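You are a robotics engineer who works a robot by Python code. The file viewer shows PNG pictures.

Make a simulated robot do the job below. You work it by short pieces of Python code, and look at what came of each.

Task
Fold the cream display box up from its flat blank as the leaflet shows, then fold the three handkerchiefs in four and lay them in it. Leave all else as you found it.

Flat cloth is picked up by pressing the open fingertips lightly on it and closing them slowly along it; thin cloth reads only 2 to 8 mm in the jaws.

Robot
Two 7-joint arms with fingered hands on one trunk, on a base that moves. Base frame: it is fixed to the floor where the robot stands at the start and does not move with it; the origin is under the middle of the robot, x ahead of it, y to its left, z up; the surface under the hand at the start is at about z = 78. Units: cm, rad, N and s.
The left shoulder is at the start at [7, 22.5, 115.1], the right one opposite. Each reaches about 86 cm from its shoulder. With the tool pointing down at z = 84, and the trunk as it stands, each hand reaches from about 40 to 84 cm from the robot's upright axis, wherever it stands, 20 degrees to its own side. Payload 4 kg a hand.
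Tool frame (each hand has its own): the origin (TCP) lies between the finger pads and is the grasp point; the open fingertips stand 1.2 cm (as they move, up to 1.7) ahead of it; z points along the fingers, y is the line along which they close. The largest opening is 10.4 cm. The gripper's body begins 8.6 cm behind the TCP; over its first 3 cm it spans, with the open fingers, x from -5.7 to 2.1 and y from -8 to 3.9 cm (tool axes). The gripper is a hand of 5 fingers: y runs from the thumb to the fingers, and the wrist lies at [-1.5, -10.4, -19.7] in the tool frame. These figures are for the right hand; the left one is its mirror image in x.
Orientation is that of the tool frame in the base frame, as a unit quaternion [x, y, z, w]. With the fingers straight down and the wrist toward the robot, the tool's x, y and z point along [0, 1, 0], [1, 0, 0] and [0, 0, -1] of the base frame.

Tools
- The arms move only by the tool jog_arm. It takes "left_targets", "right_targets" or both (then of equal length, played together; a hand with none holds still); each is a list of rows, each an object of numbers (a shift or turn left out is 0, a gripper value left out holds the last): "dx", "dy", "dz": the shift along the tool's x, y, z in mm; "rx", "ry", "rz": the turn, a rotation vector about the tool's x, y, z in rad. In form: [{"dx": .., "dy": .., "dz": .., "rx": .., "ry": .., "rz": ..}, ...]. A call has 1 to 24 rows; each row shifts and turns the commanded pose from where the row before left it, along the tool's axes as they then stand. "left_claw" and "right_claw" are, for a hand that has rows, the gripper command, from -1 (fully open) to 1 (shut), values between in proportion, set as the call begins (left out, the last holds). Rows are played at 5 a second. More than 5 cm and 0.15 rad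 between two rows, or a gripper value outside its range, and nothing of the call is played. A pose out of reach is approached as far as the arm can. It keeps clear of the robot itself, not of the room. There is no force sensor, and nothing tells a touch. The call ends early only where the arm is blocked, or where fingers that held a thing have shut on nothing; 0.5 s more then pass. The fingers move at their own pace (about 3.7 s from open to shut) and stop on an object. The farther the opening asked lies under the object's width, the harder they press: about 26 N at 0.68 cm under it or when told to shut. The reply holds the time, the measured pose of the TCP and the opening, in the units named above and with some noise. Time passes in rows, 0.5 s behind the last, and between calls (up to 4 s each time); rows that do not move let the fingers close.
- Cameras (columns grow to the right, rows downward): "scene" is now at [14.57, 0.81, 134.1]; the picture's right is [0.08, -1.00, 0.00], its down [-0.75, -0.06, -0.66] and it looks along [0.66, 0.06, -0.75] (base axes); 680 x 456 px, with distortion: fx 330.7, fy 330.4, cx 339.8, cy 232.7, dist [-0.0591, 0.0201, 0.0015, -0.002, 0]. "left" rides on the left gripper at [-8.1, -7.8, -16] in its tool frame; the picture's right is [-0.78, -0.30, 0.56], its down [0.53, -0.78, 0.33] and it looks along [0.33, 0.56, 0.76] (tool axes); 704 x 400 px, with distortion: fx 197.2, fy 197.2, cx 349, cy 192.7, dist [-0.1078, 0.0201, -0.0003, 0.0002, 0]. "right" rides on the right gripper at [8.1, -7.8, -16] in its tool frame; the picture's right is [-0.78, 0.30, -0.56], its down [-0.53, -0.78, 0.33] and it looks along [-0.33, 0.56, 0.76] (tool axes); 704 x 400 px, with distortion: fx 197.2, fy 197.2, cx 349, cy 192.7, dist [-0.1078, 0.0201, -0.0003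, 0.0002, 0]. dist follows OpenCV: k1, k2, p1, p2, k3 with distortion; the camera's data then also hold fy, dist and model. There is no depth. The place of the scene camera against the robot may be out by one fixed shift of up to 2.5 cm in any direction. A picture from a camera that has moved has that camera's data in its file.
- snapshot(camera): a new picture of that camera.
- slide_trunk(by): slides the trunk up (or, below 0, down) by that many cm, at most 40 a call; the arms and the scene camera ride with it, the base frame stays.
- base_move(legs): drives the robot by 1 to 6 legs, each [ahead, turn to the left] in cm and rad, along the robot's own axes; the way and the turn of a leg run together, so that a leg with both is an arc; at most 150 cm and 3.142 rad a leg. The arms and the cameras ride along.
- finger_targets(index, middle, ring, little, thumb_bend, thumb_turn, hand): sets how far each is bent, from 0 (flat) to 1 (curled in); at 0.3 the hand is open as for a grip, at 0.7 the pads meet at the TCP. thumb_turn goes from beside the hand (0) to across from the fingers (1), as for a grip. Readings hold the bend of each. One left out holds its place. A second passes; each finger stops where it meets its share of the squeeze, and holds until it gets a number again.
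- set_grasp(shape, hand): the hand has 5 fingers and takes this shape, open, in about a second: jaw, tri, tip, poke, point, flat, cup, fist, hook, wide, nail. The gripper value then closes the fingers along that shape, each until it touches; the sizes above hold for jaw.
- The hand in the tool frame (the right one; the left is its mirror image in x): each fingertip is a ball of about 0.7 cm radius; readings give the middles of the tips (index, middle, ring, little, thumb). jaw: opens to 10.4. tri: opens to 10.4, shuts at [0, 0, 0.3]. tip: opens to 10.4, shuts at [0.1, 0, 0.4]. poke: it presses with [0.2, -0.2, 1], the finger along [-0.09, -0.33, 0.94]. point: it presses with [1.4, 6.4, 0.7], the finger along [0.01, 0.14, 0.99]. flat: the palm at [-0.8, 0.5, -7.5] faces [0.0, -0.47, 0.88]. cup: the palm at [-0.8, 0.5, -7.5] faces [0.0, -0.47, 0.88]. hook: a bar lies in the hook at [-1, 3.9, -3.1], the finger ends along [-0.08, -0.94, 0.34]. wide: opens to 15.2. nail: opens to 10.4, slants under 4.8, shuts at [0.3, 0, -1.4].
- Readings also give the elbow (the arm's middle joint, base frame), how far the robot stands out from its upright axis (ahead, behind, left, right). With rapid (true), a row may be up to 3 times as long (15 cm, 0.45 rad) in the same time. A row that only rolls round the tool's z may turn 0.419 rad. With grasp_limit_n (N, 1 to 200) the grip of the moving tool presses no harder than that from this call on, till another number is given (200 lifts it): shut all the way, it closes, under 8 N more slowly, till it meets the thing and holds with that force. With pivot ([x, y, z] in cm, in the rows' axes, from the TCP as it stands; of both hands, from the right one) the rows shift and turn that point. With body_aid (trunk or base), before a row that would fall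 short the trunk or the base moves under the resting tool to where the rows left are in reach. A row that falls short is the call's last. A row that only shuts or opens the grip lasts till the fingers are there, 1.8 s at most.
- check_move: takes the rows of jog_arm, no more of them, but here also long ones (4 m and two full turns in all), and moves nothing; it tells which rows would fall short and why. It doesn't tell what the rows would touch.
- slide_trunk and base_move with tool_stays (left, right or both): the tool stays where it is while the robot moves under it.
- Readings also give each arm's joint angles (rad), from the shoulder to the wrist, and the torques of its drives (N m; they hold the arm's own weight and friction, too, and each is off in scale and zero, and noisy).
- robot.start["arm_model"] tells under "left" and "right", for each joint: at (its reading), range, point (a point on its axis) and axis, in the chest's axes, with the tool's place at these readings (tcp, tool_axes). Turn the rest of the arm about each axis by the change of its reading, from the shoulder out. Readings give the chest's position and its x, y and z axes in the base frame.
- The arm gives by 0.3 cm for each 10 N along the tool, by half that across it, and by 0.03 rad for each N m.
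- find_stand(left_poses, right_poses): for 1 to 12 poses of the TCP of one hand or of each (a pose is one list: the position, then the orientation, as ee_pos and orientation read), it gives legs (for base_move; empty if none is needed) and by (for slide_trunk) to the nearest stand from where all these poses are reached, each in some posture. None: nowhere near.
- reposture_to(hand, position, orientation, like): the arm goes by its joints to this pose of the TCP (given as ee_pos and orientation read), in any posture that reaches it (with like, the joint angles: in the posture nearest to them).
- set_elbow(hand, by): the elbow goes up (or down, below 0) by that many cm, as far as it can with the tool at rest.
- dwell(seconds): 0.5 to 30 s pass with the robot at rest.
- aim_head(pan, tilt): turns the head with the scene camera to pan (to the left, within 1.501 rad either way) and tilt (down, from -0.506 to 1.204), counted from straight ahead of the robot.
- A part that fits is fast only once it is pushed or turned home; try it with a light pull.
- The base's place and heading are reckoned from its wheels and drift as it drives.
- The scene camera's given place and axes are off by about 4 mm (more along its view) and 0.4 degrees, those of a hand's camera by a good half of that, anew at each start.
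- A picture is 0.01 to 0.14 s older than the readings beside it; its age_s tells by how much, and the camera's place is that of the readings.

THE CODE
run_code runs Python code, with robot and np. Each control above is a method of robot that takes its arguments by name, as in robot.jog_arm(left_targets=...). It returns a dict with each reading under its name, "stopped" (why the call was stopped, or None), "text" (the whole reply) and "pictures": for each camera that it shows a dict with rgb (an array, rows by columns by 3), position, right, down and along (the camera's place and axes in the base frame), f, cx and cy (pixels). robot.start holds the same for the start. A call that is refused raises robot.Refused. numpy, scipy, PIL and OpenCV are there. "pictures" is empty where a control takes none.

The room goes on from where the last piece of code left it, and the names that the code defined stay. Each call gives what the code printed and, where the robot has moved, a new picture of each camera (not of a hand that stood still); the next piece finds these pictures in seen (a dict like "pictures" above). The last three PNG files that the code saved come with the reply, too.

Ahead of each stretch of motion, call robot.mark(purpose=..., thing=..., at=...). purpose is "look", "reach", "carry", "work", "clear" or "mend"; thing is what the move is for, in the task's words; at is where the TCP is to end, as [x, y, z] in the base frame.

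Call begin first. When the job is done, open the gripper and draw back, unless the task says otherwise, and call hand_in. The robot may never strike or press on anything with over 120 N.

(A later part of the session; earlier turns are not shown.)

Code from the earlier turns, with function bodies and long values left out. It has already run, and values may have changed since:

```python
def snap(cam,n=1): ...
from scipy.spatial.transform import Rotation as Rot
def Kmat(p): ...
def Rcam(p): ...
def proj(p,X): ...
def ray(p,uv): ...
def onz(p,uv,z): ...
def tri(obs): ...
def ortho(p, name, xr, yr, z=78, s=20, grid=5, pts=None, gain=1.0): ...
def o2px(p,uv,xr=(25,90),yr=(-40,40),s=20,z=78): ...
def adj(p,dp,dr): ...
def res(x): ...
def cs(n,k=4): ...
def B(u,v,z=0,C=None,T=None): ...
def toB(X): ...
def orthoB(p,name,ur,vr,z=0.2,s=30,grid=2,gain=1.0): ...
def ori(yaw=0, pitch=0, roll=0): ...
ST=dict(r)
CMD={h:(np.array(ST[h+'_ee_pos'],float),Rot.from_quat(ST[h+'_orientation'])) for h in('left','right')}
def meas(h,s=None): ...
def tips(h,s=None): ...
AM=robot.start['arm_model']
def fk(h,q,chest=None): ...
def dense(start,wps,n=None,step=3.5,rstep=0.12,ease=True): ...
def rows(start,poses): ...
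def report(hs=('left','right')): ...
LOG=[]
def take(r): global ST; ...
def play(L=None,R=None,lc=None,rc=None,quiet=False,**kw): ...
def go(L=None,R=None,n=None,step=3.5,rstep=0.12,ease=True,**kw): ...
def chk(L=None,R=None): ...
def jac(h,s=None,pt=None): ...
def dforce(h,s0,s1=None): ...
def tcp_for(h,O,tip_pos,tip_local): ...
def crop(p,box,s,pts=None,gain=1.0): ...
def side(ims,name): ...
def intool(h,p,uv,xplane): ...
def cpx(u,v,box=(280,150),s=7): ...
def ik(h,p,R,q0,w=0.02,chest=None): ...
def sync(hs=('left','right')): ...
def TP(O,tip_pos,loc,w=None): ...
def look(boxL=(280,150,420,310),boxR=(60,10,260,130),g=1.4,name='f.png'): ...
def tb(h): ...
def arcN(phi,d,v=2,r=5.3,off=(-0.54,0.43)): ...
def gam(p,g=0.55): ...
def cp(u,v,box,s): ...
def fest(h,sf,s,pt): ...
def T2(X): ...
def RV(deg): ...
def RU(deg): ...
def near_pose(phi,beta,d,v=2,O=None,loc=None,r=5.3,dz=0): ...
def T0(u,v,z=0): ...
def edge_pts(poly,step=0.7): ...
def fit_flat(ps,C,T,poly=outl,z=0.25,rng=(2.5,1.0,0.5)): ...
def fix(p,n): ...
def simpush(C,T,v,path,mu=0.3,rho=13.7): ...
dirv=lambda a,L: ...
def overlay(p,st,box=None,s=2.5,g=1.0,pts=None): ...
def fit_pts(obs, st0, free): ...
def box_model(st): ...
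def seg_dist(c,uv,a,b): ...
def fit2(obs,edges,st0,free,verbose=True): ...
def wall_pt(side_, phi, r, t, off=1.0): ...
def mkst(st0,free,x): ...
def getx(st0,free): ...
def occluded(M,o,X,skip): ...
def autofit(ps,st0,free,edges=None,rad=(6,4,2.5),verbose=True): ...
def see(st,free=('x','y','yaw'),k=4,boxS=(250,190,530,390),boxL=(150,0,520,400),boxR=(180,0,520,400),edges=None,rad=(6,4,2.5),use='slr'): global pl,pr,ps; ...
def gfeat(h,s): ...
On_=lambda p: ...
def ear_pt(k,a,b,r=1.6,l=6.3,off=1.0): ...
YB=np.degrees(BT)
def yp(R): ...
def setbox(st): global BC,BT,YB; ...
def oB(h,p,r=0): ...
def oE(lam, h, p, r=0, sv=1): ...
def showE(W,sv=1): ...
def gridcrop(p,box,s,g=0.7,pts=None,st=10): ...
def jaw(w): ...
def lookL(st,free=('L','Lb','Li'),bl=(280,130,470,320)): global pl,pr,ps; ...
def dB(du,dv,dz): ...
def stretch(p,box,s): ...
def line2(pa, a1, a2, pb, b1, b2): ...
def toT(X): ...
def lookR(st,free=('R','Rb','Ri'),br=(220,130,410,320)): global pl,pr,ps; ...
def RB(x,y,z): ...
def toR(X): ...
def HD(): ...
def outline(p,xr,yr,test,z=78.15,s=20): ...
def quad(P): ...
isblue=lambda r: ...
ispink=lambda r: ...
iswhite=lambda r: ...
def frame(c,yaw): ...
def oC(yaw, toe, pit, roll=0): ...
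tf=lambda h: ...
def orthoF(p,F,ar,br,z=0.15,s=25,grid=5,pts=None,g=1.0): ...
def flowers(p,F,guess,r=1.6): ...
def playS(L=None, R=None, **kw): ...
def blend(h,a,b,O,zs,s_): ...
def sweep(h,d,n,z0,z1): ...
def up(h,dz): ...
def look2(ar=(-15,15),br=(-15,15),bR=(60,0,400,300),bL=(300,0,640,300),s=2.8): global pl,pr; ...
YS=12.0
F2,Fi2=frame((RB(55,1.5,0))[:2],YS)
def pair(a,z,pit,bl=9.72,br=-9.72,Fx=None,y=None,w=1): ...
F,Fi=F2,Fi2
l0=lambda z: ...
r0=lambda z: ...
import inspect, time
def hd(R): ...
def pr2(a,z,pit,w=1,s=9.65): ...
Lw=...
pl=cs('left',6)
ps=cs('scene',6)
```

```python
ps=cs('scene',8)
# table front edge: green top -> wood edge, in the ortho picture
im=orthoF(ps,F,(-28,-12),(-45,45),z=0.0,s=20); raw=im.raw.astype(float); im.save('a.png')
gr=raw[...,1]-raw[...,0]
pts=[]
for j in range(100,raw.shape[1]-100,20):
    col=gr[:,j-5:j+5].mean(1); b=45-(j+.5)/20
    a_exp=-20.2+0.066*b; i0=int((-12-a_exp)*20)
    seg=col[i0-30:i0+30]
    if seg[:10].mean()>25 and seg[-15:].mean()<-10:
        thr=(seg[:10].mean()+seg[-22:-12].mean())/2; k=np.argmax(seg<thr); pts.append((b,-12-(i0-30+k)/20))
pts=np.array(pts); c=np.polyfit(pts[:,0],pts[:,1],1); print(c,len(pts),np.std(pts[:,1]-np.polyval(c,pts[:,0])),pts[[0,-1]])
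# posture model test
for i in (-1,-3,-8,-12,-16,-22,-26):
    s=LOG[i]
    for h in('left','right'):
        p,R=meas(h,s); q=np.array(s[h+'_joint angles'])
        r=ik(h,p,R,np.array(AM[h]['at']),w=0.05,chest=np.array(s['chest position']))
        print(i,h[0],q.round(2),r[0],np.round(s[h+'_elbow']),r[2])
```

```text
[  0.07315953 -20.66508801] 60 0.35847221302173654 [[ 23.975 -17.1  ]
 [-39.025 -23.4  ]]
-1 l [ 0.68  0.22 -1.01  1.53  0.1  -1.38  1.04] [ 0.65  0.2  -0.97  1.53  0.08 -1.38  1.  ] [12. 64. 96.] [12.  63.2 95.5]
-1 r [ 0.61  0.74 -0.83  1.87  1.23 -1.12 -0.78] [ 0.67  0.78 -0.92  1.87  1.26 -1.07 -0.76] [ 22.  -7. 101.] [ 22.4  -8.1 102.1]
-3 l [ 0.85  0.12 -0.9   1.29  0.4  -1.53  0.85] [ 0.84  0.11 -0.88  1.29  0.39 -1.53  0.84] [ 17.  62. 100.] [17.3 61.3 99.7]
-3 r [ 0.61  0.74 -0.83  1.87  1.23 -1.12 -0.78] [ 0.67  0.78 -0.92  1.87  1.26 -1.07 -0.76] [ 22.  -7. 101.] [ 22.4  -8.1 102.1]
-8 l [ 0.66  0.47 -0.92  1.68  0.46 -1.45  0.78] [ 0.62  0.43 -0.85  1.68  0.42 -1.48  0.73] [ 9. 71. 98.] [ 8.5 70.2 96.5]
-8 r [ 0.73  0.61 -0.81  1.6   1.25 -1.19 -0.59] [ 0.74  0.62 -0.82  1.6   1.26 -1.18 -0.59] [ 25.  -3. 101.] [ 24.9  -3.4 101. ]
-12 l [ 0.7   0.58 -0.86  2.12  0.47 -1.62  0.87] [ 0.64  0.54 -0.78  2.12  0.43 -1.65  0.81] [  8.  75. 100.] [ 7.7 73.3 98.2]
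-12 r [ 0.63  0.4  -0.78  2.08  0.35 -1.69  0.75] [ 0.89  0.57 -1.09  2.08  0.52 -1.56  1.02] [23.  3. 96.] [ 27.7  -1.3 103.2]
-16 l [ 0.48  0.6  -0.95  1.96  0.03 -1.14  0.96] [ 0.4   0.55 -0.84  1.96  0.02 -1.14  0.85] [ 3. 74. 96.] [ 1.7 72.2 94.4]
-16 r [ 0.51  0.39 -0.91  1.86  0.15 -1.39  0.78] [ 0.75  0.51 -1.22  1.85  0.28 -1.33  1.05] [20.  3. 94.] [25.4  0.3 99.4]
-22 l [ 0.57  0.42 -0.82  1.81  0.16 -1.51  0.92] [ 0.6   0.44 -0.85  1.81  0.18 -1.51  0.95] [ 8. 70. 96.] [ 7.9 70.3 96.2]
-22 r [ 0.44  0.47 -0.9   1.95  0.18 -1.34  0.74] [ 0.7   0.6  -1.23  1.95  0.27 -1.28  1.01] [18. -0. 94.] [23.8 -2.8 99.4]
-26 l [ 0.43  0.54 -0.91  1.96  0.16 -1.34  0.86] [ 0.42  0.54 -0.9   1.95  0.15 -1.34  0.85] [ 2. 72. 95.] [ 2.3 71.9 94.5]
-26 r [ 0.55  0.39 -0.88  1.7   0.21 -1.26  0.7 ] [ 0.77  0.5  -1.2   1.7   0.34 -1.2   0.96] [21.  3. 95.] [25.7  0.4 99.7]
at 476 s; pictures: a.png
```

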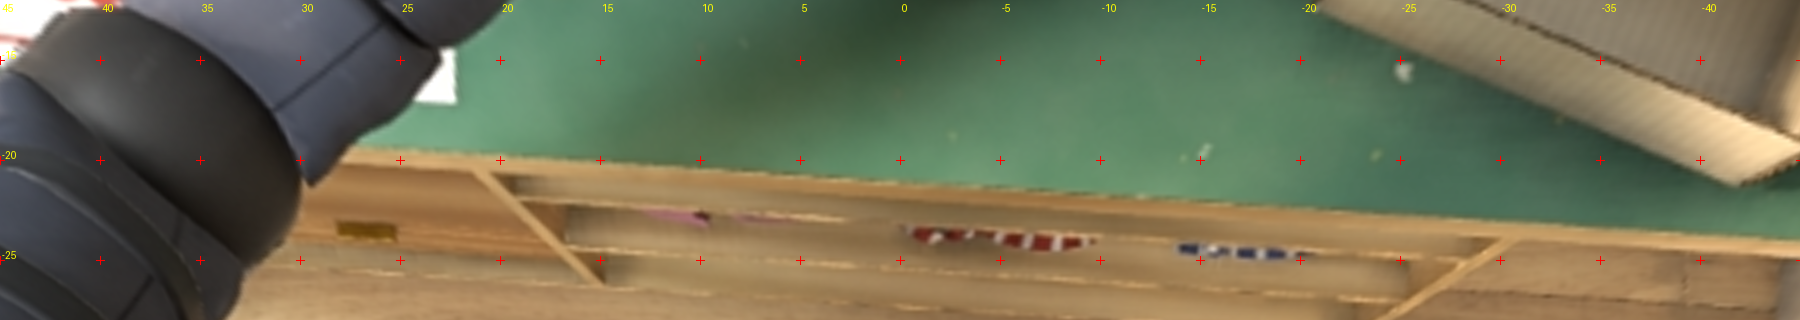

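```python
YE=8.3
E,Ei=frame(F2(-20.85,0),YE)
print('box in E',Ei(B(0,0,0)).round(1),[Ei(B(u,v,0)).round(1)[:2] for u in(-8.8,8.8) for v in(-11.8,11.8)],'robot',Ei(RB(0,0,78)).round(1))
print('pink',[Ei([x,y,78]).round(1)[:2] for x,y in[(83.2,54.6),(86.3,30.5),(61.8,27.7),(58.8,51.8)]])
print('white',[Ei([x,y,78]).round(1)[:2] for x,y in[(44.2,89.6),(47.3,65.0),(22.5,62.0),(19.3,86.7)]])
AMn={h:dict(ax=np.array(AM[h]['axis'])/np.linalg.norm(AM[h]['axis'],axis=1)[:,None],pt=np.array(AM[h]['point']),at=np.array(AM[h]['at']),rg=np.array(AM[h]['range']),tcp=np.array(AM[h]['tcp']),ta=np.array(AM[h]['tool_axes']).T) for h in AM}
def rodr(a,t):
    K=np.array([[0,-a[2],a[1]],[a[2],0,-a[0]],[-a[1],a[0],0]]); return np.eye(3)+np.sin(t)*K+(1-np.cos(t))*K@K
def fkc(h,q):
    m=AMn[h];Rm=np.eye(3);t=np.zeros(3);P=[];Ax=[]
    for i in range(7):
        P.append(Rm@m['pt'][i]+t);Ax.append(Rm@m['ax'][i]);Ri=rodr(m['ax'][i],q[i]-m['at'][i])
        t=Rm@(m['pt'][i]-Ri@m['pt'][i])+t;Rm=Rm@Ri
    return Rm@m['tcp']+t,Rm@m['ta'],np.array(P),np.array(Ax)
def ikc(h,p,Rm,q,it=12,k=0.35):
    m=AMn[h];q=q.copy()
    for _ in range(it):
        a,b,P,Ax=fkc(h,q); J=np.r_[np.cross(Ax,a-P).T,30*Ax.T]
        e=np.r_[p-a,30*Rot.from_matrix(Rm@b.T).as_rotvec()]
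        Ji=J.T@np.linalg.inv(J@J.T+1.0*np.eye(6)); dq=Ji@e
        n=np.linalg.svd(J)[2][-1]
        mg=np.minimum(q-m['rg'][:,0],m['rg'][:,1]-q); push=-np.sign(q-m['rg'].mean(1))*np.clip(0.35-mg,0,1)*6
        dq+=k*n*(n@(m['at']-q+push)); dq*=min(1,0.4/max(1e-9,abs(dq).max()))
        q=np.clip(q+dq,m['rg'][:,0]+.02,m['rg'][:,1]-.02)
    a,b,P,Ax=fkc(h,q); err=np.linalg.norm(np.r_[p-a,30*Rot.from_matrix(Rm@b.T).as_rotvec()])
    return q,err,P,a,b
def segd(p1,q1,p2,q2):
    s=np.linspace(0,1,8)[:,None];A=p1+(q1-p1)*s;Bq=p2+(q2-p2)*s
    return np.sqrt(((A[:,None]-Bq[None])**2).sum(-1)).min()
def simpath(LR,stand,q0=None,it=6):
    # LR: list of (left pose,right pose) in the base frame; stand=(x,y in E, heading rel. to E deg, chest z) or a list of them
    q={h:(AMn[h]['at'].copy() if q0 is None else np.array(q0[h])) for h in AMn}; out=[]
    for n,(l,r) in enumerate(LR):
        st=stand[n] if isinstance(stand,list) else stand
        A=Rot.from_euler('z',YE+st[2],degrees=True).as_matrix(); c=np.r_[E(st[0],st[1])[:2],st[3]]; o={}
        for h,w in(('left',l),('right',r)):
            q[h],err,P,a,b=ikc(h,A.T@(w[0]-c),A.T@w[1].as_matrix(),q[h],it=40 if (n==0 and q0 is None) else it)
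            mg=np.minimum(q[h]-AMn[h]['rg'][:,0],AMn[h]['rg'][:,1]-q[h])
            o[h]=dict(q=q[h].copy(),err=err,mg=mg.min(),mj=mg.argmin(),el=P[3],wr=P[5],sh=P[1],tcp=a,elE=Ei(A@P[3]+c),wrE=Ei(A@P[5]+c))
        Lh,Rh=o['left'],o['right']
        o['arm']=min(segd(Lh[a],Lh[b],Rh[c_],Rh[d]) for a,b in(('sh','el'),('el','wr'),('wr','tcp')) for c_,d in(('sh','el'),('el','wr'),('wr','tcp')) if not(b=='tcp' and d=='tcp'))
        o['trunk']=min(segd(o[h]['el'],o[h]['wr'],np.array([0,0,0.]),np.array([0,0,-60.])) for h in AMn)
        o['tab']=min(max(-x[0],x[2]) for h in AMn for x in[o[h]['elE']+(o[h]['wrE']-o[h]['elE'])*s for s in np.linspace(0,1,6)])
        out.append(o)
    return out
def summ(out):
    return dict(err=round(max(o[h]['err'] for o in out for h in AMn),2),mg=round(min(o[h]['mg'] for o in out for h in AMn),2),arm=round(min(o['arm'] for o in out),1),trunk=round(min(o['trunk'] for o in out),1),tab=round(min(o['tab'] for o in out),1))
def pairP(cx,cy,z,yaw,pit,half=9.8,roll=10):
    t=np.radians(yaw); d=np.array([-np.sin(t),np.cos(t)])*half
    return (E(cx+d[0],cy+d[1],z),ori(YE+yaw,pit,-roll)),(E(cx-d[0],cy-d[1],z),ori(YE+yaw,pit,roll))
t0=time.time()
for bx in(-40,-45,-50,-55):
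  for cz in(120,110,100):
    for roll in(10,30):
        LR=[pairP(-1,0,15,0,10,roll=roll),pairP(-2,0,6,0,35,roll=roll),pairP(-3,0,0,0,55,roll=roll),pairP(-1,0,-1.5,0,58,roll=roll)]
        out=simpath(LR,(bx,0,0,cz),it=15); print(bx,cz,roll,summ(out),out[-1]['right']['q'].round(2),out[-1]['right']['el'].round(0))
print(time.time()-t0)
```

```text
box in E [ 13.8 -33.5   0. ] [array([  1.6, -41.6]), array([  9.5, -19.4]), array([ 18.1, -47.6]), array([ 26.1, -25.4])] robot [-34.   -3.7   0. ]
pink [array([61.3,  6.3]), array([ 60.9, -18. ]), array([ 36.3, -17.2]), array([36.8,  7.1])]
white [array([27.8, 46.6]), array([27.3, 21.8]), array([ 2.3, 22.4]), array([ 2.7, 47.3])]
-40 120 10 {'err': np.float64(3.23), 'mg': np.float64(0.02), 'arm': np.float64(28.7), 'trunk': np.float64(21.5), 'tab': np.float64(18.5)} [ 0.57  0.6  -2.02  1.75 -1.28 -1.67  2.21] [ 21. -40. -24.]
-40 120 30 {'err': np.float64(2.7), 'mg': np.float64(0.02), 'arm': np.float64(36.4), 'trunk': np.float64(27.1), 'tab': np.float64(17.2)} [ 0.71  0.67 -2.18  1.69 -1.44 -1.53  2.62] [ 24. -42. -21.]
-40 110 10 {'err': np.float64(6.57), 'mg': np.float64(0.02), 'arm': np.float64(28.6), 'trunk': np.float64(21.6), 'tab': np.float64(16.2)} [ 0.56  0.76 -1.86  2.13 -1.3  -1.57  1.95] [ 20. -44. -22.]
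-40 110 30 {'err': np.float64(9.31), 'mg': np.float64(0.02), 'arm': np.float64(36.4), 'trunk': np.float64(26.8), 'tab': np.float64(17.5)} [ 0.67  0.91 -1.94  2.07 -1.47 -1.31  2.4 ] [ 20. -47. -17.]
-40 100 10 {'err': np.float64(16.97), 'mg': np.float64(0.02), 'arm': np.float64(28.0), 'trunk': np.float64(22.0), 'tab': np.float64(13.8)} [ 0.52  0.84 -1.66  2.45 -1.21 -1.5   1.66] [ 18. -46. -21.]
-40 100 30 {'err': np.float64(19.4), 'mg': np.float64(0.02), 'arm': np.float64(36.4), 'trunk': np.float64(26.4), 'tab': np.float64(12.0)} [ 0.54  1.07 -1.62  2.4  -1.35 -1.12  2.17] [ 16. -51. -15.]
-45 120 10 {'err': np.float64(0.0), 'mg': np.float64(0.1), 'arm': np.float64(28.7), 'trunk': np.float64(25.3), 'tab': np.float64(21.5)} [ 0.64  0.59 -1.97  1.69 -1.21 -1.57  2.26] [ 23. -39. -23.]
-45 120 30 {'err': np.float64(0.01), 'mg': np.float64(0.12), 'arm': np.float64(36.4), 'trunk': np.float64(28.7), 'tab': np.float64(19.9)} [-0.3   0.36 -0.44  1.61  0.29  0.53  0.18] [ -1. -33. -30.]
-45 110 10 {'err': np.float64(0.0), 'mg': np.float64(0.03), 'arm': np.float64(28.7), 'trunk': np.float64(25.4), 'tab': np.float64(16.3)} [ 0.61  0.75 -1.77  2.06 -1.21 -1.47  1.99] [ 21. -44. -21.]
-45 110 30 {'err': np.float64(0.25), 'mg': np.float64(0.02), 'arm': np.float64(36.4), 'trunk': np.float64(28.6), 'tab': np.float64(19.9)} [ 0.72  0.89 -1.87  2.   -1.4  -1.22  2.46] [ 21. -47. -17.]
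-45 100 10 {'err': np.float64(8.88), 'mg': np.float64(0.02), 'arm': np.float64(28.7), 'trunk': np.float64(25.2), 'tab': np.float64(16.5)} [ 0.57  0.83 -1.54  2.36 -1.07 -1.39  1.7 ] [ 20. -46. -20.]
-45 100 30 {'err': np.float64(8.49), 'mg': np.float64(0.02), 'arm': np.float64(36.4), 'trunk': np.float64(28.3), 'tab': np.float64(15.4)} [ 0.58  1.04 -1.5   2.31 -1.24 -1.01  2.2 ] [ 17. -50. -15.]
-50 120 10 {'err': np.float64(0.0), 'mg': np.float64(0.26), 'arm': np.float64(28.7), 'trunk': np.float64(29.5), 'tab': np.float64(21.5)} [ 0.69  0.57 -1.92  1.6  -1.16 -1.47  2.31] [ 25. -39. -23.]
-50 120 30 {'err': np.float64(0.0), 'mg': np.float64(0.28), 'arm': np.float64(36.4), 'trunk': np.float64(30.3), 'tab': np.float64(19.9)} [-0.16  0.34 -0.46  1.52  0.3   0.49  0.22] [  4. -33. -31.]
-50 110 10 {'err': np.float64(0.0), 'mg': np.float64(0.15), 'arm': np.float64(28.7), 'trunk': np.float64(29.5), 'tab': np.float64(19.7)} [ 0.66  0.73 -1.7   1.97 -1.13 -1.36  2.03] [ 23. -43. -21.]
-50 110 30 {'err': np.float64(0.0), 'mg': np.float64(0.19), 'arm': np.float64(36.4), 'trunk': np.float64(30.1), 'tab': np.float64(19.9)} [-0.25  0.33 -0.33  1.9   0.14  0.17  0.35] [  1. -33. -31.]
-50 100 10 {'err': np.float64(0.96), 'mg': np.float64(0.02), 'arm': np.float64(28.7), 'trunk': np.float64(29.4), 'tab': np.float64(16.1)} [ 0.62  0.81 -1.44  2.26 -0.97 -1.29  1.73] [ 21. -45. -19.]
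-50 100 30 {'err': np.float64(0.0), 'mg': np.float64(0.04), 'arm': np.float64(36.4), 'trunk': np.float64(30.5), 'tab': np.float64(17.8)} [-0.21  0.38 -0.29  2.19 -0.05 -0.15  0.61] [  2. -34. -31.]
-55 120 10 {'err': np.float64(0.0), 'mg': np.float64(0.43), 'arm': np.float64(28.7), 'trunk': np.float64(33.8), 'tab': np.float64(21.5)} [ 0.75  0.53 -1.89  1.49 -1.11 -1.37  2.37] [ 26. -38. -22.]
-55 120 30 {'err': np.float64(0.0), 'mg': np.float64(0.45), 'arm': np.float64(36.4), 'trunk': np.float64(32.0), 'tab': np.float64(19.9)} [-0.01  0.33 -0.5   1.39  0.32  0.48  0.25] [  8. -32. -32.]
-55 110 10 {'err': np.float64(0.0), 'mg': np.float64(0.29), 'arm': np.float64(28.7), 'trunk': np.float64(33.9), 'tab': np.float64(20.9)} [ 0.72  0.7  -1.64  1.85 -1.07 -1.26  2.07] [ 24. -42. -20.]
-55 110 30 {'err': np.float64(0.0), 'mg': np.float64(0.35), 'arm': np.float64(36.4), 'trunk': np.float64(31.9), 'tab': np.float64(19.9)} [-0.1   0.33 -0.36  1.77  0.16  0.15  0.38] [  6. -32. -31.]
-55 100 10 {'err': np.float64(0.0), 'mg': np.float64(0.16), 'arm': np.float64(28.7), 'trunk': np.float64(33.8), 'tab': np.float64(19.3)} [ 0.67  0.77 -1.36  2.13 -0.89 -1.18  1.75] [ 23. -44. -19.]
-55 100 30 {'err': np.float64(0.0), 'mg': np.float64(0.2), 'arm': np.float64(36.4), 'trunk': np.float64(32.8), 'tab': np.float64(19.3)} [-0.05  0.38 -0.33  2.06 -0.03 -0.16  0.65] [  7. -34. -31.]
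1.3740861415863037
at 476 s; pictures: none, as the robot has not moved
```

```python
def stA(y0,half=9.8,roll=10): return [pairP(-1,y0,15,0,10,half,roll),pairP(-2,y0,6,0,35,half,roll),pairP(-1,y0,-1,0,55,half,roll)]
def stB(ys,r,pf=15,roll=5):
    yb=ys-r*6
    return [pairP(9.5,yb,24,45*r,0,roll=roll),pairP(9.5,yb,23,90*r,0,roll=roll),pairP(9.5,yb+r*12.5,11.5,90*r,-10,roll=roll),pairP(9.5,yb+r*2,3,90*r,pf,roll=roll),pairP(9.5,yb-r*2,5,90*r,pf,roll=roll)]
res=[];t0=time.time()
for r in(1,-1):
  for bx in(-36,-43,-50):
    for by in np.arange(0,46,15)*(-r):
      for hdg in np.array([0,15,30,45,60])*r:
        for cz in(120,):
            s=summ(simpath(stB(0,r),(bx,by,hdg,cz),it=14)); a=summ(simpath(stA(0),(bx,by,hdg,cz),it=14))
            if s['err']<0.1 and r==1: print(r,bx,by,hdg,cz,'B',[float(v) for v in s.values()],'A',[float(v) for v in a.values()])
  break
print(time.time()-t0)
```

```text
6.541800498962402
at 476 s; pictures: none, as the robot has not moved
```

```python
def show(out):
    for o in out: print(' | '.join(f"{h[0]} e{o[h]['err']:.1f} m{o[h]['mg']:.2f}(j{o[h]['mj']+1}) {o[h]['q'].round(1)} el{o[h]['elE'].round(0)}" for h in AMn),f"arm{o['arm']:.0f} tr{o['trunk']:.0f} tab{o['tab']:.0f}")
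for st in[(-36,-30,45,120),(-36,-30,45,130),(-36,-15,30,125),(-43,-30,45,120)]:
    print(st); show(simpath(stB(0,1),st,it=14))
```

```text
(-36, -30, 45, 120)
l e0.0 m0.09(j6) [ 1.1  0.1 -1.1  1.9  0.6 -1.9  1.3] el[-27.  14.  29.] | r e0.0 m0.30(j4) [ 0.9  1.1 -0.7  2.2  1.  -1.5  0.9] el[ 15. -51.  33.] arm26 tr39 tab29
l e10.9 m0.02(j6) [ 1.4 -0.1 -1.4  1.8  1.  -2.   2.5] el[-20.   9.  37.] | r e0.0 m0.56(j6) [ 0.9  0.8 -0.6  1.7  1.3 -1.4 -0.1] el[ 15. -43.  29.] arm23 tr34 tab29
l e3.4 m0.02(j6) [ 0.8  0.1 -1.   1.7  0.3 -2.   1.8] el[-30.  10.  21.] | r e0.0 m0.67(j6) [ 1.   0.4 -0.8  1.1  1.1 -1.3 -0.3] el[ 12. -29.  28.] arm24 tr39 tab25
l e1.4 m0.02(j6) [ 0.4 -0.2 -1.2  1.5 -0.6 -2.   1.7] el[-31.  -6.  13.] | r e0.0 m0.99(j4) [ 0.4  0.7 -0.5  1.5  1.4 -0.8 -0.6] el[  8. -47.  19.] arm23 tr24 tab17
l e4.4 m0.02(j6) [ 0.4 -0.3 -1.2  1.5 -0.7 -2.   1.7] el[-30.  -8.  14.] | r e0.0 m0.87(j4) [ 0.3  0.8 -0.4  1.6  1.4 -0.9 -0.6] el[  8. -50.  20.] arm23 tr22 tab18
(-36, -30, 45, 130)
l e0.0 m0.22(j6) [ 0.8  0.1 -1.   1.9  0.2 -1.8  1.1] el[-31.   9.  30.] | r e0.0 m0.34(j4) [ 0.7  1.1 -0.9  2.2  0.8 -1.2  1. ] el[ 13. -53.  41.] arm26 tr37 tab31
l e13.1 m0.02(j6) [ 0.6 -0.3 -1.1  1.7 -0.3 -2.   1.7] el[-26.  -3.  27.] | r e0.0 m0.79(j6) [ 0.7  0.8 -0.7  1.7  1.3 -1.2 -0.2] el[ 13. -45.  36.] arm22 tr28 tab27
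l e0.0 m0.16(j6) [ 0.6  0.  -0.9  1.6 -0.  -1.9  1.6] el[-33.   4.  25.] | r e0.0 m0.73(j2) [ 0.9  0.3 -0.9  1.   1.1 -1.1 -0.4] el[ 10. -29.  34.] arm24 tr34 tab27
l e0.0 m0.17(j6) [ 0.4 -0.2 -1.3  1.2 -0.5 -1.8  2. ] el[-31.  -5.  23.] | r e0.0 m0.92(j2) [ 0.4  0.5 -0.4  1.2  1.4 -0.8 -1. ] el[  4. -44.  26.] arm21 tr25 tab19
l e0.0 m0.10(j6) [ 0.4 -0.3 -1.3  1.2 -0.5 -1.9  2. ] el[-31.  -8.  23.] | r e0.0 m1.02(j2) [ 0.3  0.6 -0.4  1.4  1.4 -0.8 -0.9] el[  4. -48.  26.] arm21 tr22 tab21
(-36, -15, 30, 125)
l e9.1 m0.02(j6) [ 0.9  0.  -1.2  2.1  0.3 -2.   1.6] el[-17.  20.  28.] | r e0.0 m0.27(j4) [ 0.8  1.2 -0.8  2.2  1.  -1.2  0.7] el[  5. -53.  39.] arm24 tr31 tab28
l e28.7 m0.02(j2) [ 0.8 -0.4 -1.2  1.8 -0.1 -2.   2.1] el[-16.   7.  26.] | r e0.0 m0.58(j6) [ 0.8  0.8 -0.6  1.8  1.4 -1.4 -0.4] el[  8. -41.  31.] arm15 tr27 tab26
l e9.0 m0.02(j6) [ 0.3 -0.1 -0.8  1.9 -0.4 -2.   1.7] el[-28.   9.  17.] | r e0.0 m0.69(j6) [ 0.9  0.4 -0.9  1.3  1.1 -1.3 -0.4] el[  9. -28.  29.] arm22 tr26 tab23
l e6.0 m0.02(j6) [ 0.3 -0.3 -1.2  1.3 -0.7 -2.   2. ] el[-27.   2.  18.] | r e0.0 m0.97(j2) [ 0.4  0.6 -0.4  1.4  1.4 -1.  -1. ] el[ -0. -40.  21.] arm18 tr19 tab19
l e6.4 m0.02(j2) [ 0.3 -0.4 -1.3  1.2 -0.7 -2.   2.1] el[-26.   0.  19.] | r e0.0 m0.91(j6) [ 0.3  0.6 -0.3  1.5  1.5 -1.1 -1. ] el[ -1. -43.  22.] arm19 tr18 tab19
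(-43, -30, 45, 120)
l e0.0 m0.18(j6) [ 1.1 -0.  -1.   1.6  0.4 -1.8  1.2] el[-30.  10.  29.] | r e0.0 m0.52(j4) [ 0.9  1.1 -0.7  2.   1.  -1.4  0.7] el[  8. -52.  33.] arm26 tr41 tab30
l e9.9 m0.02(j6) [ 1.3 -0.3 -1.3  1.4  0.6 -2.   2.1] el[-25.   4.  34.] | r e0.0 m0.53(j6) [ 1.   0.7 -0.5  1.4  1.3 -1.5 -0.4] el[  8. -41.  29.] arm21 tr37 tab29
l e0.0 m0.05(j6) [ 0.9 -0.1 -1.   1.4  0.2 -2.   1.7] el[-32.   7.  23.] | r e0.0 m0.68(j6) [ 1.2  0.3 -0.7  0.7  1.1 -1.3 -0.5] el[  5. -26.  30.] arm21 tr38 tab26
l e0.0 m0.05(j2) [ 0.7 -0.3 -1.3  1.1 -0.3 -2.   1.9] el[-31.  -5.  19.] | r e0.0 m0.99(j2) [ 0.5  0.6 -0.4  1.2  1.4 -1.  -0.9] el[  2. -42.  19.] arm19 tr28 tab19
l e2.8 m0.02(j2) [ 0.7 -0.4 -1.3  1.1 -0.4 -2.   1.9] el[-31.  -6.  19.] | r e0.0 m0.94(j6) [ 0.5  0.7 -0.3  1.4  1.4 -1.1 -0.8] el[  1. -46.  19.] arm21 tr27 tab19
at 476 s; pictures: none, as the robot has not moved
```

```python
def pairQ(cx,cy,z,yaw,pit,half=9.8,rl=10,rr=10):
    t=np.radians(yaw); d=np.array([-np.sin(t),np.cos(t)])*half
    return (E(cx+d[0],cy+d[1],z),ori(YE+yaw,pit,-rl)),(E(cx-d[0],cy-d[1],z),ori(YE+yaw,pit,rr))
def stAll(y0,ys,r,rn,rf,pf=15):
    k=dict(rl=rn,rr=rf) if r==1 else dict(rl=rf,rr=rn); yb=ys-r*6
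    A_=[pairQ(-2,y0,6,0,35,**k),pairQ(-1,y0,-1,0,55,**k),pairQ(0,y0,12,0,35,**k),pairQ(3,y0,24,15*r,10,**k)]
    B_=[pairQ(7,(y0+yb)/2,24,50*r,0,**k),pairQ(9.5,yb,23,90*r,0,**k),pairQ(9.5,yb+r*12.5,11.5,90*r,-5,**k),pairQ(9.5,yb+r*2,3,90*r,pf,**k),pairQ(9.5,yb-r*2,5,90*r,pf,**k)]
    return A_,B_
t0=time.time();res=[]
for rn,rf in((50,0),(65,-10),(80,-10)):
  for bx in(-42,-48,-54):
    for by in(0,-10,-20,-30):
      for hdg in(0,15,30):
        for cz in(120,112):
            A_,B_=stAll(0,0,1,rn,rf)
            out=simpath(A_+B_,(bx,by,hdg,cz),it=10); a=summ(out[:4]); s=summ(out[4:])
            res.append((max(a['err'],s['err']),-min(a['mg'],s['mg']),rn,rf,bx,by,hdg,cz,[float(v) for v in a.values()],[float(v) for v in s.values()]))
res.sort(key=lambda x:(round(x[0],1),x[1]))
for x in res[:14]: print(x[2:])
print('B only'); res.sort(key=lambda x:(round(x[-1][0],1),-x[-1][1]))
for x in res[:8]: print(x[2:])
print(time.time()-t0)
```

```text
(65, -10, -48, -10, 15, 120, [0.0, 0.11, 27.4, 24.8, 12.6], [0.0, 0.07, 17.1, 21.4, 18.8])
(50, 0, -48, -20, 30, 120, [0.0, 0.09, 28.1, 26.5, 14.1], [0.0, 0.05, 20.0, 23.5, 16.4])
(50, 0, -42, -20, 30, 120, [0.04, 0.03, 24.8, 20.9, 12.9], [0.0, 0.04, 20.9, 19.5, 16.4])
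(50, 0, -42, -30, 30, 120, [0.04, 0.03, 22.9, 24.2, 12.3], [0.0, 0.14, 27.9, 24.5, 16.4])
(80, -10, -48, -10, 15, 112, [0.33, 0.02, 26.0, 25.1, 8.6], [0.0, 0.1, 16.1, 22.4, 14.5])
(80, -10, -54, -10, 15, 112, [0.0, 0.07, 28.4, 29.8, 8.6], [1.11, 0.12, 14.5, 25.9, 18.7])
(65, -10, -54, -10, 15, 112, [0.0, 0.07, 27.5, 28.7, 12.6], [1.11, 0.02, 12.8, 26.1, 18.7])
(65, -10, -42, -10, 15, 120, [0.02, 0.06, 25.3, 19.2, 12.6], [1.53, 0.02, 18.0, 16.9, 18.4])
(65, -10, -48, -20, 15, 112, [1.94, 0.02, 20.9, 26.5, 12.6], [0.92, 0.08, 21.0, 24.7, 16.0])
(80, -10, -48, -20, 15, 112, [1.94, 0.02, 23.7, 26.5, 8.6], [0.92, 0.09, 22.0, 25.4, 16.0])
(65, -10, -48, -10, 15, 112, [0.33, 0.02, 26.0, 25.0, 12.6], [2.0, 0.02, 15.2, 21.8, 14.5])
(65, -10, -48, -20, 15, 120, [0.0, 0.06, 24.5, 26.4, 12.6], [2.25, 0.15, 22.6, 24.6, 18.8])
(65, -10, -48, -20, 30, 112, [2.24, 0.02, 23.7, 27.0, 12.6], [0.0, 0.1, 20.2, 23.6, 14.5])
(80, -10, -42, 0, 0, 120, [0.0, 0.12, 28.4, 20.6, 8.6], [2.2, 0.02, 15.2, 12.6, 19.3])
B only
(65, -10, -48, -20, 30, 120, [3.72, 0.02, 25.4, 27.1, 12.6], [0.0, 0.22, 22.1, 23.2, 18.8])
(65, -10, -42, -30, 30, 112, [7.26, 0.02, 19.9, 24.8, 12.6], [0.0, 0.19, 27.4, 24.2, 15.5])
(80, -10, -48, -20, 30, 112, [3.36, 0.02, 25.1, 27.0, 9.7], [0.0, 0.16, 21.1, 24.1, 14.5])
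(65, -10, -42, -20, 30, 120, [7.94, 0.02, 23.9, 21.7, 12.6], [0.0, 0.16, 22.9, 19.1, 18.8])
(50, 0, -42, -30, 30, 120, [0.04, 0.03, 22.9, 24.2, 12.3], [0.0, 0.14, 27.9, 24.5, 16.4])
(80, -10, -48, -10, 15, 112, [0.33, 0.02, 26.0, 25.1, 8.6], [0.0, 0.1, 16.1, 22.4, 14.5])
(65, -10, -48, -20, 30, 112, [2.24, 0.02, 23.7, 27.0, 12.6], [0.0, 0.1, 20.2, 23.6, 14.5])
(65, -10, -54, -20, 30, 112, [3.12, 0.02, 26.3, 32.6, 12.6], [0.0, 0.1, 18.4, 27.5, 16.4])
17.716359853744507
at 476 s; pictures: none, as the robot has not moved
```

```python
def flatP(x,y0,z,pit,half,yl,yr):
    return (E(x,y0+half,z),ori(YE+yl,pit,0)),(E(x,y0-half,z),ori(YE+yr,pit,0))
def sA(y0,yl,yr,half=9.9): return [flatP(-3,y0,6,30,half,yl*.7,yr*.7),flatP(-4,y0,0.5,55,half,yl,yr),flatP(-1,y0,0.5,55,half,yl,yr)]
def sB(ys,rn,rf,pf=20):
    k=dict(rl=rn,rr=rf); yb=ys-6
    return [pairQ(7,yb,24,55,5,**k),pairQ(9.5,yb,23,90,5,**k),pairQ(9.5,yb+12.5,11.5,90,-3,**k),pairQ(9.5,yb+2,3,90,pf,**k),pairQ(9.5,yb-2,5,90,pf,**k)]
bc=Ei(B(0,0,0)); yb_=YB-YE
def boxP(u,v,z,pit,half=3.8,roll=27):
    c=Ei(B(u,v,0)); return pairP(c[0],c[1],z,yb_,pit,half,roll)
def sD(v): return [boxP(-6,v,31,10),boxP(-6,v,23,5),boxP(5.5,v,12,-5),boxP(-4.5,v,6,30)]
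def best(P,bx,by,cz,hs):
    r=[]
    for h_ in hs:
        s=summ(simpath(P,(bx,by,h_,cz),it=12)); r.append((s['mg']-s['err']-max(0,21-s['trunk'])*.05-max(0,16-s['arm'])*.05,h_,float(s['arm']),float(s['trunk']),float(s['tab'])))
    r.sort(reverse=True); return (round(float(r[0][0]),2),)+r[0][1:]
t0=time.time()
for bx,by in((-46,-15),(-46,-25),(-50,-15),(-50,-25),(-50,-5)):
    for cz in(116,122):
        print(bx,by,cz,'A',best(sA(0,-45,5),bx,by,cz,(0,10,20,30)),'B',best(sB(0,50,0),bx,by,cz,(30,40,50,60)),'C',best(sA(0,-28,28,3.8),bx,by,cz,(0,10,20,30)),'D',best(sD(0),bx,by,cz,(-30,-20,-10,0,10)))
print(time.time()-t0)
```

```text
-46 -15 116 A (0.23, 0, 30.6, 20.1, 15.6) B (-3.09, 30, 17.5, 20.0, 15.0) C (0.29, 20, 21.7, 23.2, 12.5) D (0.4, -10, 25.0, 35.2, 12.6)
-46 -15 122 A (0.28, 0, 30.6, 20.3, 15.6) B (-0.0, 30, 17.0, 20.1, 16.4) C (0.42, 20, 21.7, 23.3, 14.1) D (0.47, -20, 25.0, 34.0, 14.3)
-46 -25 116 A (0.16, 10, 30.6, 22.5, 15.0) B (0.06, 40, 21.0, 23.3, 15.3) C (0.33, 10, 21.7, 25.0, 13.6) D (0.35, -20, 25.0, 35.3, 13.3)
-46 -25 122 A (0.25, 0, 30.6, 21.8, 15.6) B (0.16, 40, 22.3, 23.4, 16.4) C (0.43, 10, 21.7, 25.1, 16.0) D (0.36, -10, 25.0, 36.1, 15.2)
-50 -15 116 A (0.34, 0, 30.6, 24.1, 15.6) B (-3.34, 30, 17.1, 22.7, 16.4) C (0.35, 20, 21.7, 27.2, 14.5) D (0.42, -20, 25.0, 38.3, 12.8)
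-50 -15 122 A (0.36, 0, 30.6, 24.2, 15.6) B (-2.09, 30, 16.3, 22.4, 16.4) C (0.5, 20, 21.7, 27.2, 15.9) D (0.52, -20, 25.0, 36.0, 14.7)
-50 -25 116 A (0.3, 0, 30.6, 25.6, 15.6) B (0.07, 40, 20.3, 25.5, 16.4) C (0.44, 10, 21.7, 28.6, 15.6) D (0.4, -20, 25.0, 37.1, 13.6)
-50 -25 122 A (0.28, 10, 30.6, 26.0, 15.6) B (0.11, 40, 21.3, 24.8, 16.4) C (0.5, 20, 21.7, 28.8, 16.0) D (0.45, -10, 25.0, 38.1, 15.4)
-50 -5 116 A (0.29, 0, 30.6, 25.5, 15.6) B (-18.82, 30, 19.6, 21.2, 16.4) C (0.26, 10, 21.7, 29.1, 19.4) D (0.37, -20, 25.0, 35.0, 12.6)
-50 -5 122 A (0.43, 0, 30.6, 25.6, 15.6) B (-20.98, 30, 20.7, 20.7, 18.0) C (0.41, 10, 21.7, 29.2, 18.7) D (0.34, -20, 25.0, 31.9, 14.5)
8.183723449707031
at 476 s; pictures: none, as the robot has not moved
```

```python
t0=time.time();res=[]
for rn,rf,pf in((50,0,15),(60,5,10)):
  for bx in(-40,-45,-50):
    for by in(-25,-33,-41):
      for cz in(122,128):
        res.append((best(sB(0,rn,rf,pf),bx,by,cz,(25,35,45,55,65)),rn,bx,by,cz))
res.sort(reverse=True)
for x in res[:20]: print(x)
print(time.time()-t0)
x=res[0]; show(simpath(sB(0,x[1],0,15),(x[2],x[3],x[0][1],x[4]),it=12))
```

```text
((0.37, 45, 30.2, 22.9, 16.4), 50, -40, -33, 128)
((0.36, 55, 30.7, 25.9, 16.4), 50, -40, -41, 128)
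((0.36, 45, 29.3, 23.0, 18.1), 60, -40, -33, 122)
((0.34, 55, 30.7, 26.1, 16.4), 50, -40, -41, 122)
((0.34, 45, 27.8, 25.2, 18.1), 60, -45, -33, 122)
((0.32, 55, 31.6, 25.9, 18.1), 60, -40, -41, 122)
((0.31, 45, 28.6, 25.0, 16.4), 50, -45, -33, 128)
((0.28, 45, 27.1, 25.6, 16.4), 50, -45, -33, 122)
((0.26, 55, 29.8, 27.5, 16.4), 50, -45, -41, 122)
((0.26, 45, 28.1, 23.3, 16.4), 50, -40, -33, 122)
((0.26, 35, 24.0, 22.9, 18.1), 60, -45, -25, 122)
((0.24, 35, 25.0, 22.8, 16.4), 50, -45, -25, 128)
((0.2, 55, 29.9, 21.1, 18.1), 60, -40, -33, 128)
((0.19, 35, 26.3, 20.0, 16.4), 50, -40, -25, 128)
((0.18, 65, 29.3, 25.4, 18.1), 60, -45, -41, 122)
((0.16, 45, 23.1, 18.8, 18.1), 60, -40, -25, 122)
((0.15, 55, 28.6, 22.4, 18.1), 60, -45, -33, 128)
((0.15, 35, 26.1, 21.5, 18.1), 60, -45, -25, 128)
((0.15, 35, 23.3, 23.5, 16.4), 50, -45, -25, 122)
((0.12, 55, 24.5, 24.6, 18.1), 60, -50, -33, 122)
9.72873854637146
l e0.0 m0.43(j4) [ 0.2  0.2 -0.6  2.1  0.2 -1.1  1.2] el[-47.  -2.  19.] | r e0.0 m0.45(j4) [ 0.8  1.  -0.9  2.1  0.8 -1.2  0.8] el[ 10. -53.  38.] arm31 tr31 tab31
l e0.0 m0.37(j6) [ 0.4  0.  -1.1  2.  -0.6 -1.6  2. ] el[-41.  -4.  20.] | r e0.0 m0.85(j6) [ 0.8  0.8 -0.7  1.6  1.3 -1.2 -0.3] el[ 10. -46.  34.] arm30 tr25 tab28
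l e0.0 m0.50(j2) [ 0.2  0.1 -0.7  1.7 -0.5 -1.1  1.9] el[-47.  -5.  18.] | r e0.0 m0.69(j2) [ 1.   0.3 -0.8  0.8  1.1 -1.  -0.5] el[  6. -30.  34.] arm31 tr28 tab22
l e0.0 m0.40(j7) [ 0.4  0.1 -1.4  1.4 -0.9 -1.3  2.6] el[-43.  -3.  19.] | r e0.0 m0.91(j2) [ 0.5  0.5 -0.5  1.1  1.4 -0.8 -1. ] el[  3. -44.  25.] arm31 tr25 tab16
l e0.0 m0.43(j2) [ 0.4  0.  -1.4  1.4 -0.9 -1.4  2.6] el[-42.  -4.  19.] | r e0.0 m1.02(j2) [ 0.4  0.6 -0.5  1.3  1.4 -0.8 -0.9] el[  3. -48.  26.] arm31 tr23 tab16
at 476 s; pictures: none, as the robot has not moved
```

```python
t0=time.time()
def sDrag(y0): 
    return [(TP(ori(YE-15,-3,0),E(x,y0+yy+9,0.7),[0.25,5.88,.36]),TP(ori(YE+15,-3,0),E(x,y0+yy-9,0.7),[-0.25,5.88,.36])) for x,yy in((24,4),(12,2),(1,0))]
for bx,by,cz in((-46,-24,122),(-47,-24,124),(-46,-27,124),(-47,-21,124)):
    print(bx,by,cz,'drag',best(sDrag(-3),bx,by,cz,(0,10,20,30)),'A',best(sA(-3,-45,5),bx,by,cz,(0,10,20,30)),'B',best(sB(7,55,5,12),bx,by,cz,(35,40,45,50)),'C',best(sA(7,-28,28,3.8),bx,by,cz,(10,20,30,40)),'D',best(sD(0),bx,by,cz,(-20,-10,0,10,20)))
def virt(pose,stand):
    # the pose that stands to the robot as it is now like 'pose' to the robot at 'stand'
    A=Rot.from_euler('z',YE+stand[2],degrees=True); c=np.r_[E(stand[0],stand[1])[:2],stand[3]]
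    A0=Rot.from_euler('z',HD(),degrees=True); c0=np.r_[ST['robot x, y, heading'][:2],ST['chest position'][2]]
    return (c0+A0.apply(A.inv().apply(pose[0]-c)),A0*A.inv()*pose[1])
def vchk(LR,st):
    sts=st if isinstance(st,list) else [st]*len(LR)
    return chk(L=[virt(p[0],s) for p,s in zip(LR,sts)],R=[virt(p[1],s) for p,s in zip(LR,sts)])['text'].split('\nleft fingertips')[0]
S_A=(-47,-24,10,124);S_B=(-47,-24,45,124)
pre=[pairP(10,-3,15,0,0,13,5)]
print(vchk(pre+sDrag(-3)[1:]+sA(-3,-45,5),S_A))
up_=[pairQ(0,-3,24,0,15,rl=50,rr=5)]
print(vchk(pre+sA(-3,-45,5)+up_+sB(7,55,5,12),[S_A]*5+[S_B]*5))
print(time.time()-t0)
```

```text
-46 -24 122 drag (0.4, 20, 27.9, 33.3, 19.3) A (0.3, 0, 30.6, 21.5, 15.6) B (0.27, 45, 25.6, 24.9, 17.3) C (0.39, 20, 21.7, 27.5, 14.9) D (0.37, -10, 25.0, 36.5, 15.1)
-47 -24 124 drag (0.35, 10, 27.9, 33.2, 20.7) A (0.32, 0, 30.6, 22.1, 15.6) B (0.21, 50, 25.1, 24.3, 17.3) C (0.38, 30, 21.7, 28.7, 13.8) D (0.43, -10, 25.0, 37.0, 15.4)
-46 -27 124 drag (0.26, 10, 27.9, 32.4, 20.6) A (0.25, 0, 30.6, 21.8, 15.6) B (0.27, 50, 27.2, 25.3, 17.3) C (0.38, 30, 21.7, 29.2, 14.0) D (0.37, -10, 25.0, 35.4, 15.4)
-47 -21 124 drag (0.45, 10, 27.9, 33.3, 20.8) A (0.32, 0, 30.6, 21.6, 15.6) B (0.22, 45, 23.9, 23.8, 17.3) C (0.46, 20, 21.7, 27.2, 15.4) D (0.41, -10, 25.0, 36.5, 15.4)
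every row is in reach
every row is in reach
3.6361465454101562
at 476 s; pictures: scene
```

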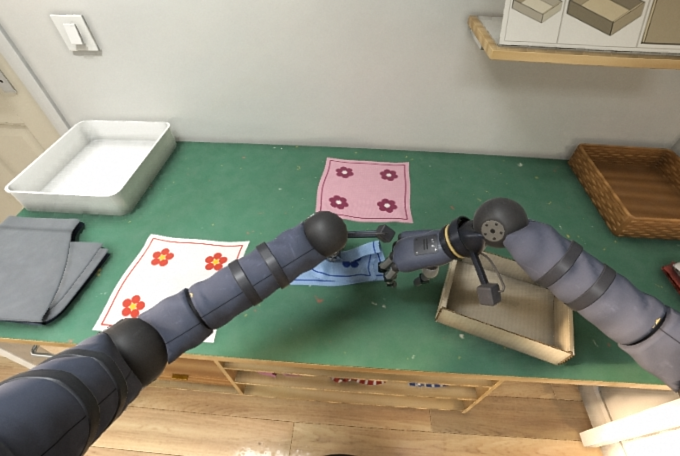

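```python
def hdg():
    x=ST['chest axes'][0]; return np.degrees(np.arctan2(x[1],x[0]))
def wrap(a): return (a+180)%360-180
def base(legs,**kw):
    r=take(robot.base_move(legs=[[float(a),float(b)] for a,b in legs],**kw)); sync()
    print('base in E',Ei(RB(0,0,78)).round(1)[:2],'heading',round(hdg()-YE,1),r.get('stopped')); return r
def legs_to(x,y,h_,back=False):
    p=Ei(RB(0,0,78))[:2]; d=np.array([x,y])-p; a=np.degrees(np.arctan2(d[1],d[0]))+(180 if back else 0); h0=hdg()-YE
    return [[0,np.radians(wrap(a-h0))],[np.linalg.norm(d)*(-1 if back else 1),0],[0,np.radians(wrap(h_-a))]]
robot.mark(purpose='clear',thing='blue handkerchief',at=list(F(-1,14,11)))
playS(L=[(F(3.0,0.1,1.9),CMD['left'][1]),(F(3.0,0.1,2.2),CMD['left'][1]),(F(3.0,0.1,3.0),CMD['left'][1])],lc=-1,quiet=True)
go(L=[(F(2.5,1.5,7),ori(YS-3,0,0)),(F(2,16,11),ori(YS-12,0,0))],R=[(F(-5,-13,9),ori(YS+55,0,-5)),(F(0,-5,11),ori(YS+12,0,0))],n=12,rc=-1,quiet=True)
lg=legs_to(-46,-24,12,True); print(np.round(lg,2))
robot.mark(purpose='reach',thing='blue handkerchief',at=list(E(10,-5,11)))
base(lg); report()
```

```text
[[  0.     0.97]
 [-23.57   0.  ]
 [  0.    -0.83]]
base in E [-46.1 -25.3] heading 11.0 None
left pos [29.02 43.95 89.3 ] err [0. 0. 0.] rot err [0. 0. 0.] w 10.1 tri bend [0.31, 0.3, 0.95, 0.96, 0.32, 0.97]
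   q [0.705, 0.688, -0.778, 1.848, 0.632, -1.319, 0.59] tq [12.98, 3.56, 6.72, 4.45, -0.27, 0.69, 0.14] elbow [-8.9, 56.5, 101.6]
right pos [34.15 23.32 89.18] err [0. 0. 0.] rot err [0. 0. 0.] w 9.75 tri bend [0.31, 0.3, 0.95, 0.96, 0.34, 0.97]
   q [0.663, 0.262, -0.812, 1.813, 0.278, -1.541, 0.668] tq [17.01, -0.3, 3.9, 4.63, -0.66, 0.69, -0.17] elbow [17.5, -10.6, 96.2]
at 488 s; pictures: scene, right, left
```

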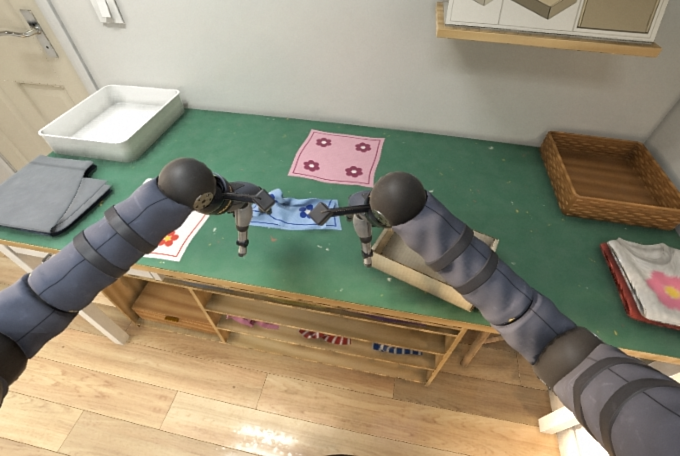

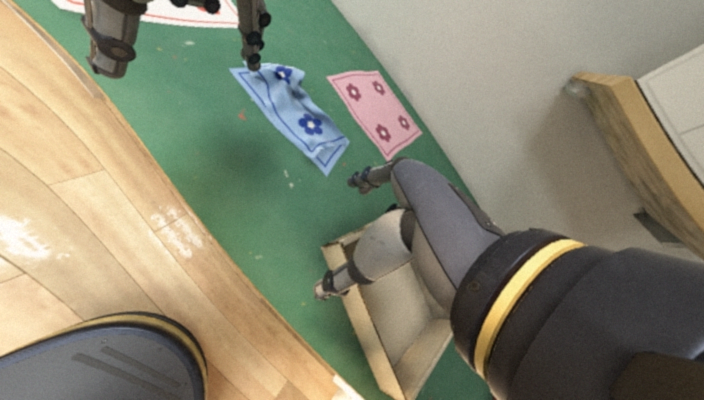

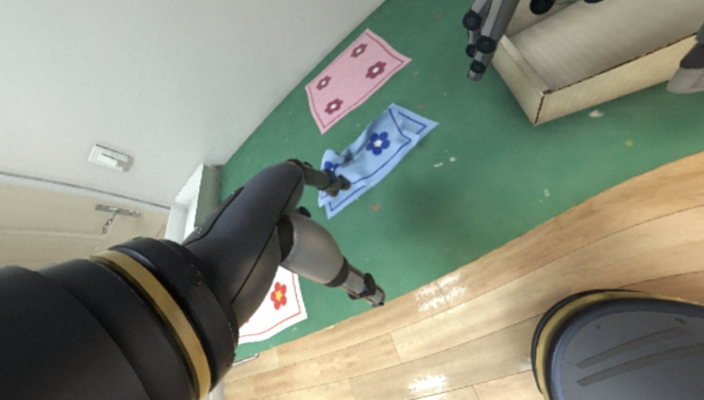

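```python
def edgefit(p,yr=(-45,30),plot=False):
    im=orthoF(p,E,(-5,5),yr,z=0.0,s=20); raw=im.raw.astype(float); gr=(raw[...,1]-raw[...,0])/(raw.sum(2)/3+20)
    pts=[]
    for j in range(10,raw.shape[1]-10,10):
        col=gr[:,j-4:j+5].mean(1); y=yr[1]-(j+.5)/20
        g=np.convolve(col,np.r_[np.ones(6),-np.ones(6)]/6,'same')*-1; k=30+np.argmax(g[30:-30])
        if col[k-25:k-8].min()>0.12 and col[k+6:k+12].mean()<-0.05 and raw[k-20:k+12,j].sum(1).min()>30:
            thr=(col[k-16:k-8].mean()+col[k+6:k+12].mean())/2; s=col[k-10:k+10]; i=np.argmax(s<thr)
            pts.append((y,5-(k-10+i-1+(s[i-1]-thr)/(s[i-1]-s[i]+1e-9)+.5)/20))
    pts=np.array(pts)
    if len(pts)<8: return None
    for _ in range(4):
        c=np.polyfit(pts[:,0],pts[:,1],1); r=pts[:,1]-np.polyval(c,pts[:,0]); pts=pts[abs(r)<max(0.08,2*r.std())]
    return dict(x0=round(c[1],2),deg=round(float(np.degrees(-c[0])),2),n=len(pts),sd=round(r.std(),2),y=(pts[-1,0].round(0),pts[0,0].round(0)))
ps=cs('scene',8);pl=cs('left',6);pr=cs('right',6)
for p in(ps,pl,pr): print(edgefit(p))
side([orthoF(p,E,(-5,35),(-25,20),s=14) for p in(ps,pl,pr)],'a.png')
```

```text
{'x0': np.float64(-0.09), 'deg': 0.29, 'n': 148, 'sd': np.float64(0.02), 'y': (np.float64(-44.0), np.float64(29.0))}
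{'x0': np.float64(0.02), 'deg': 0.24, 'n': 101, 'sd': np.float64(0.02), 'y': (np.float64(-24.0), np.float64(29.0))}
{'x0': np.float64(0.01), 'deg': 0.3, 'n': 105, 'sd': np.float64(0.02), 'y': (np.float64(-34.0), np.float64(21.0))}
at 490 s; pictures: a.png
```

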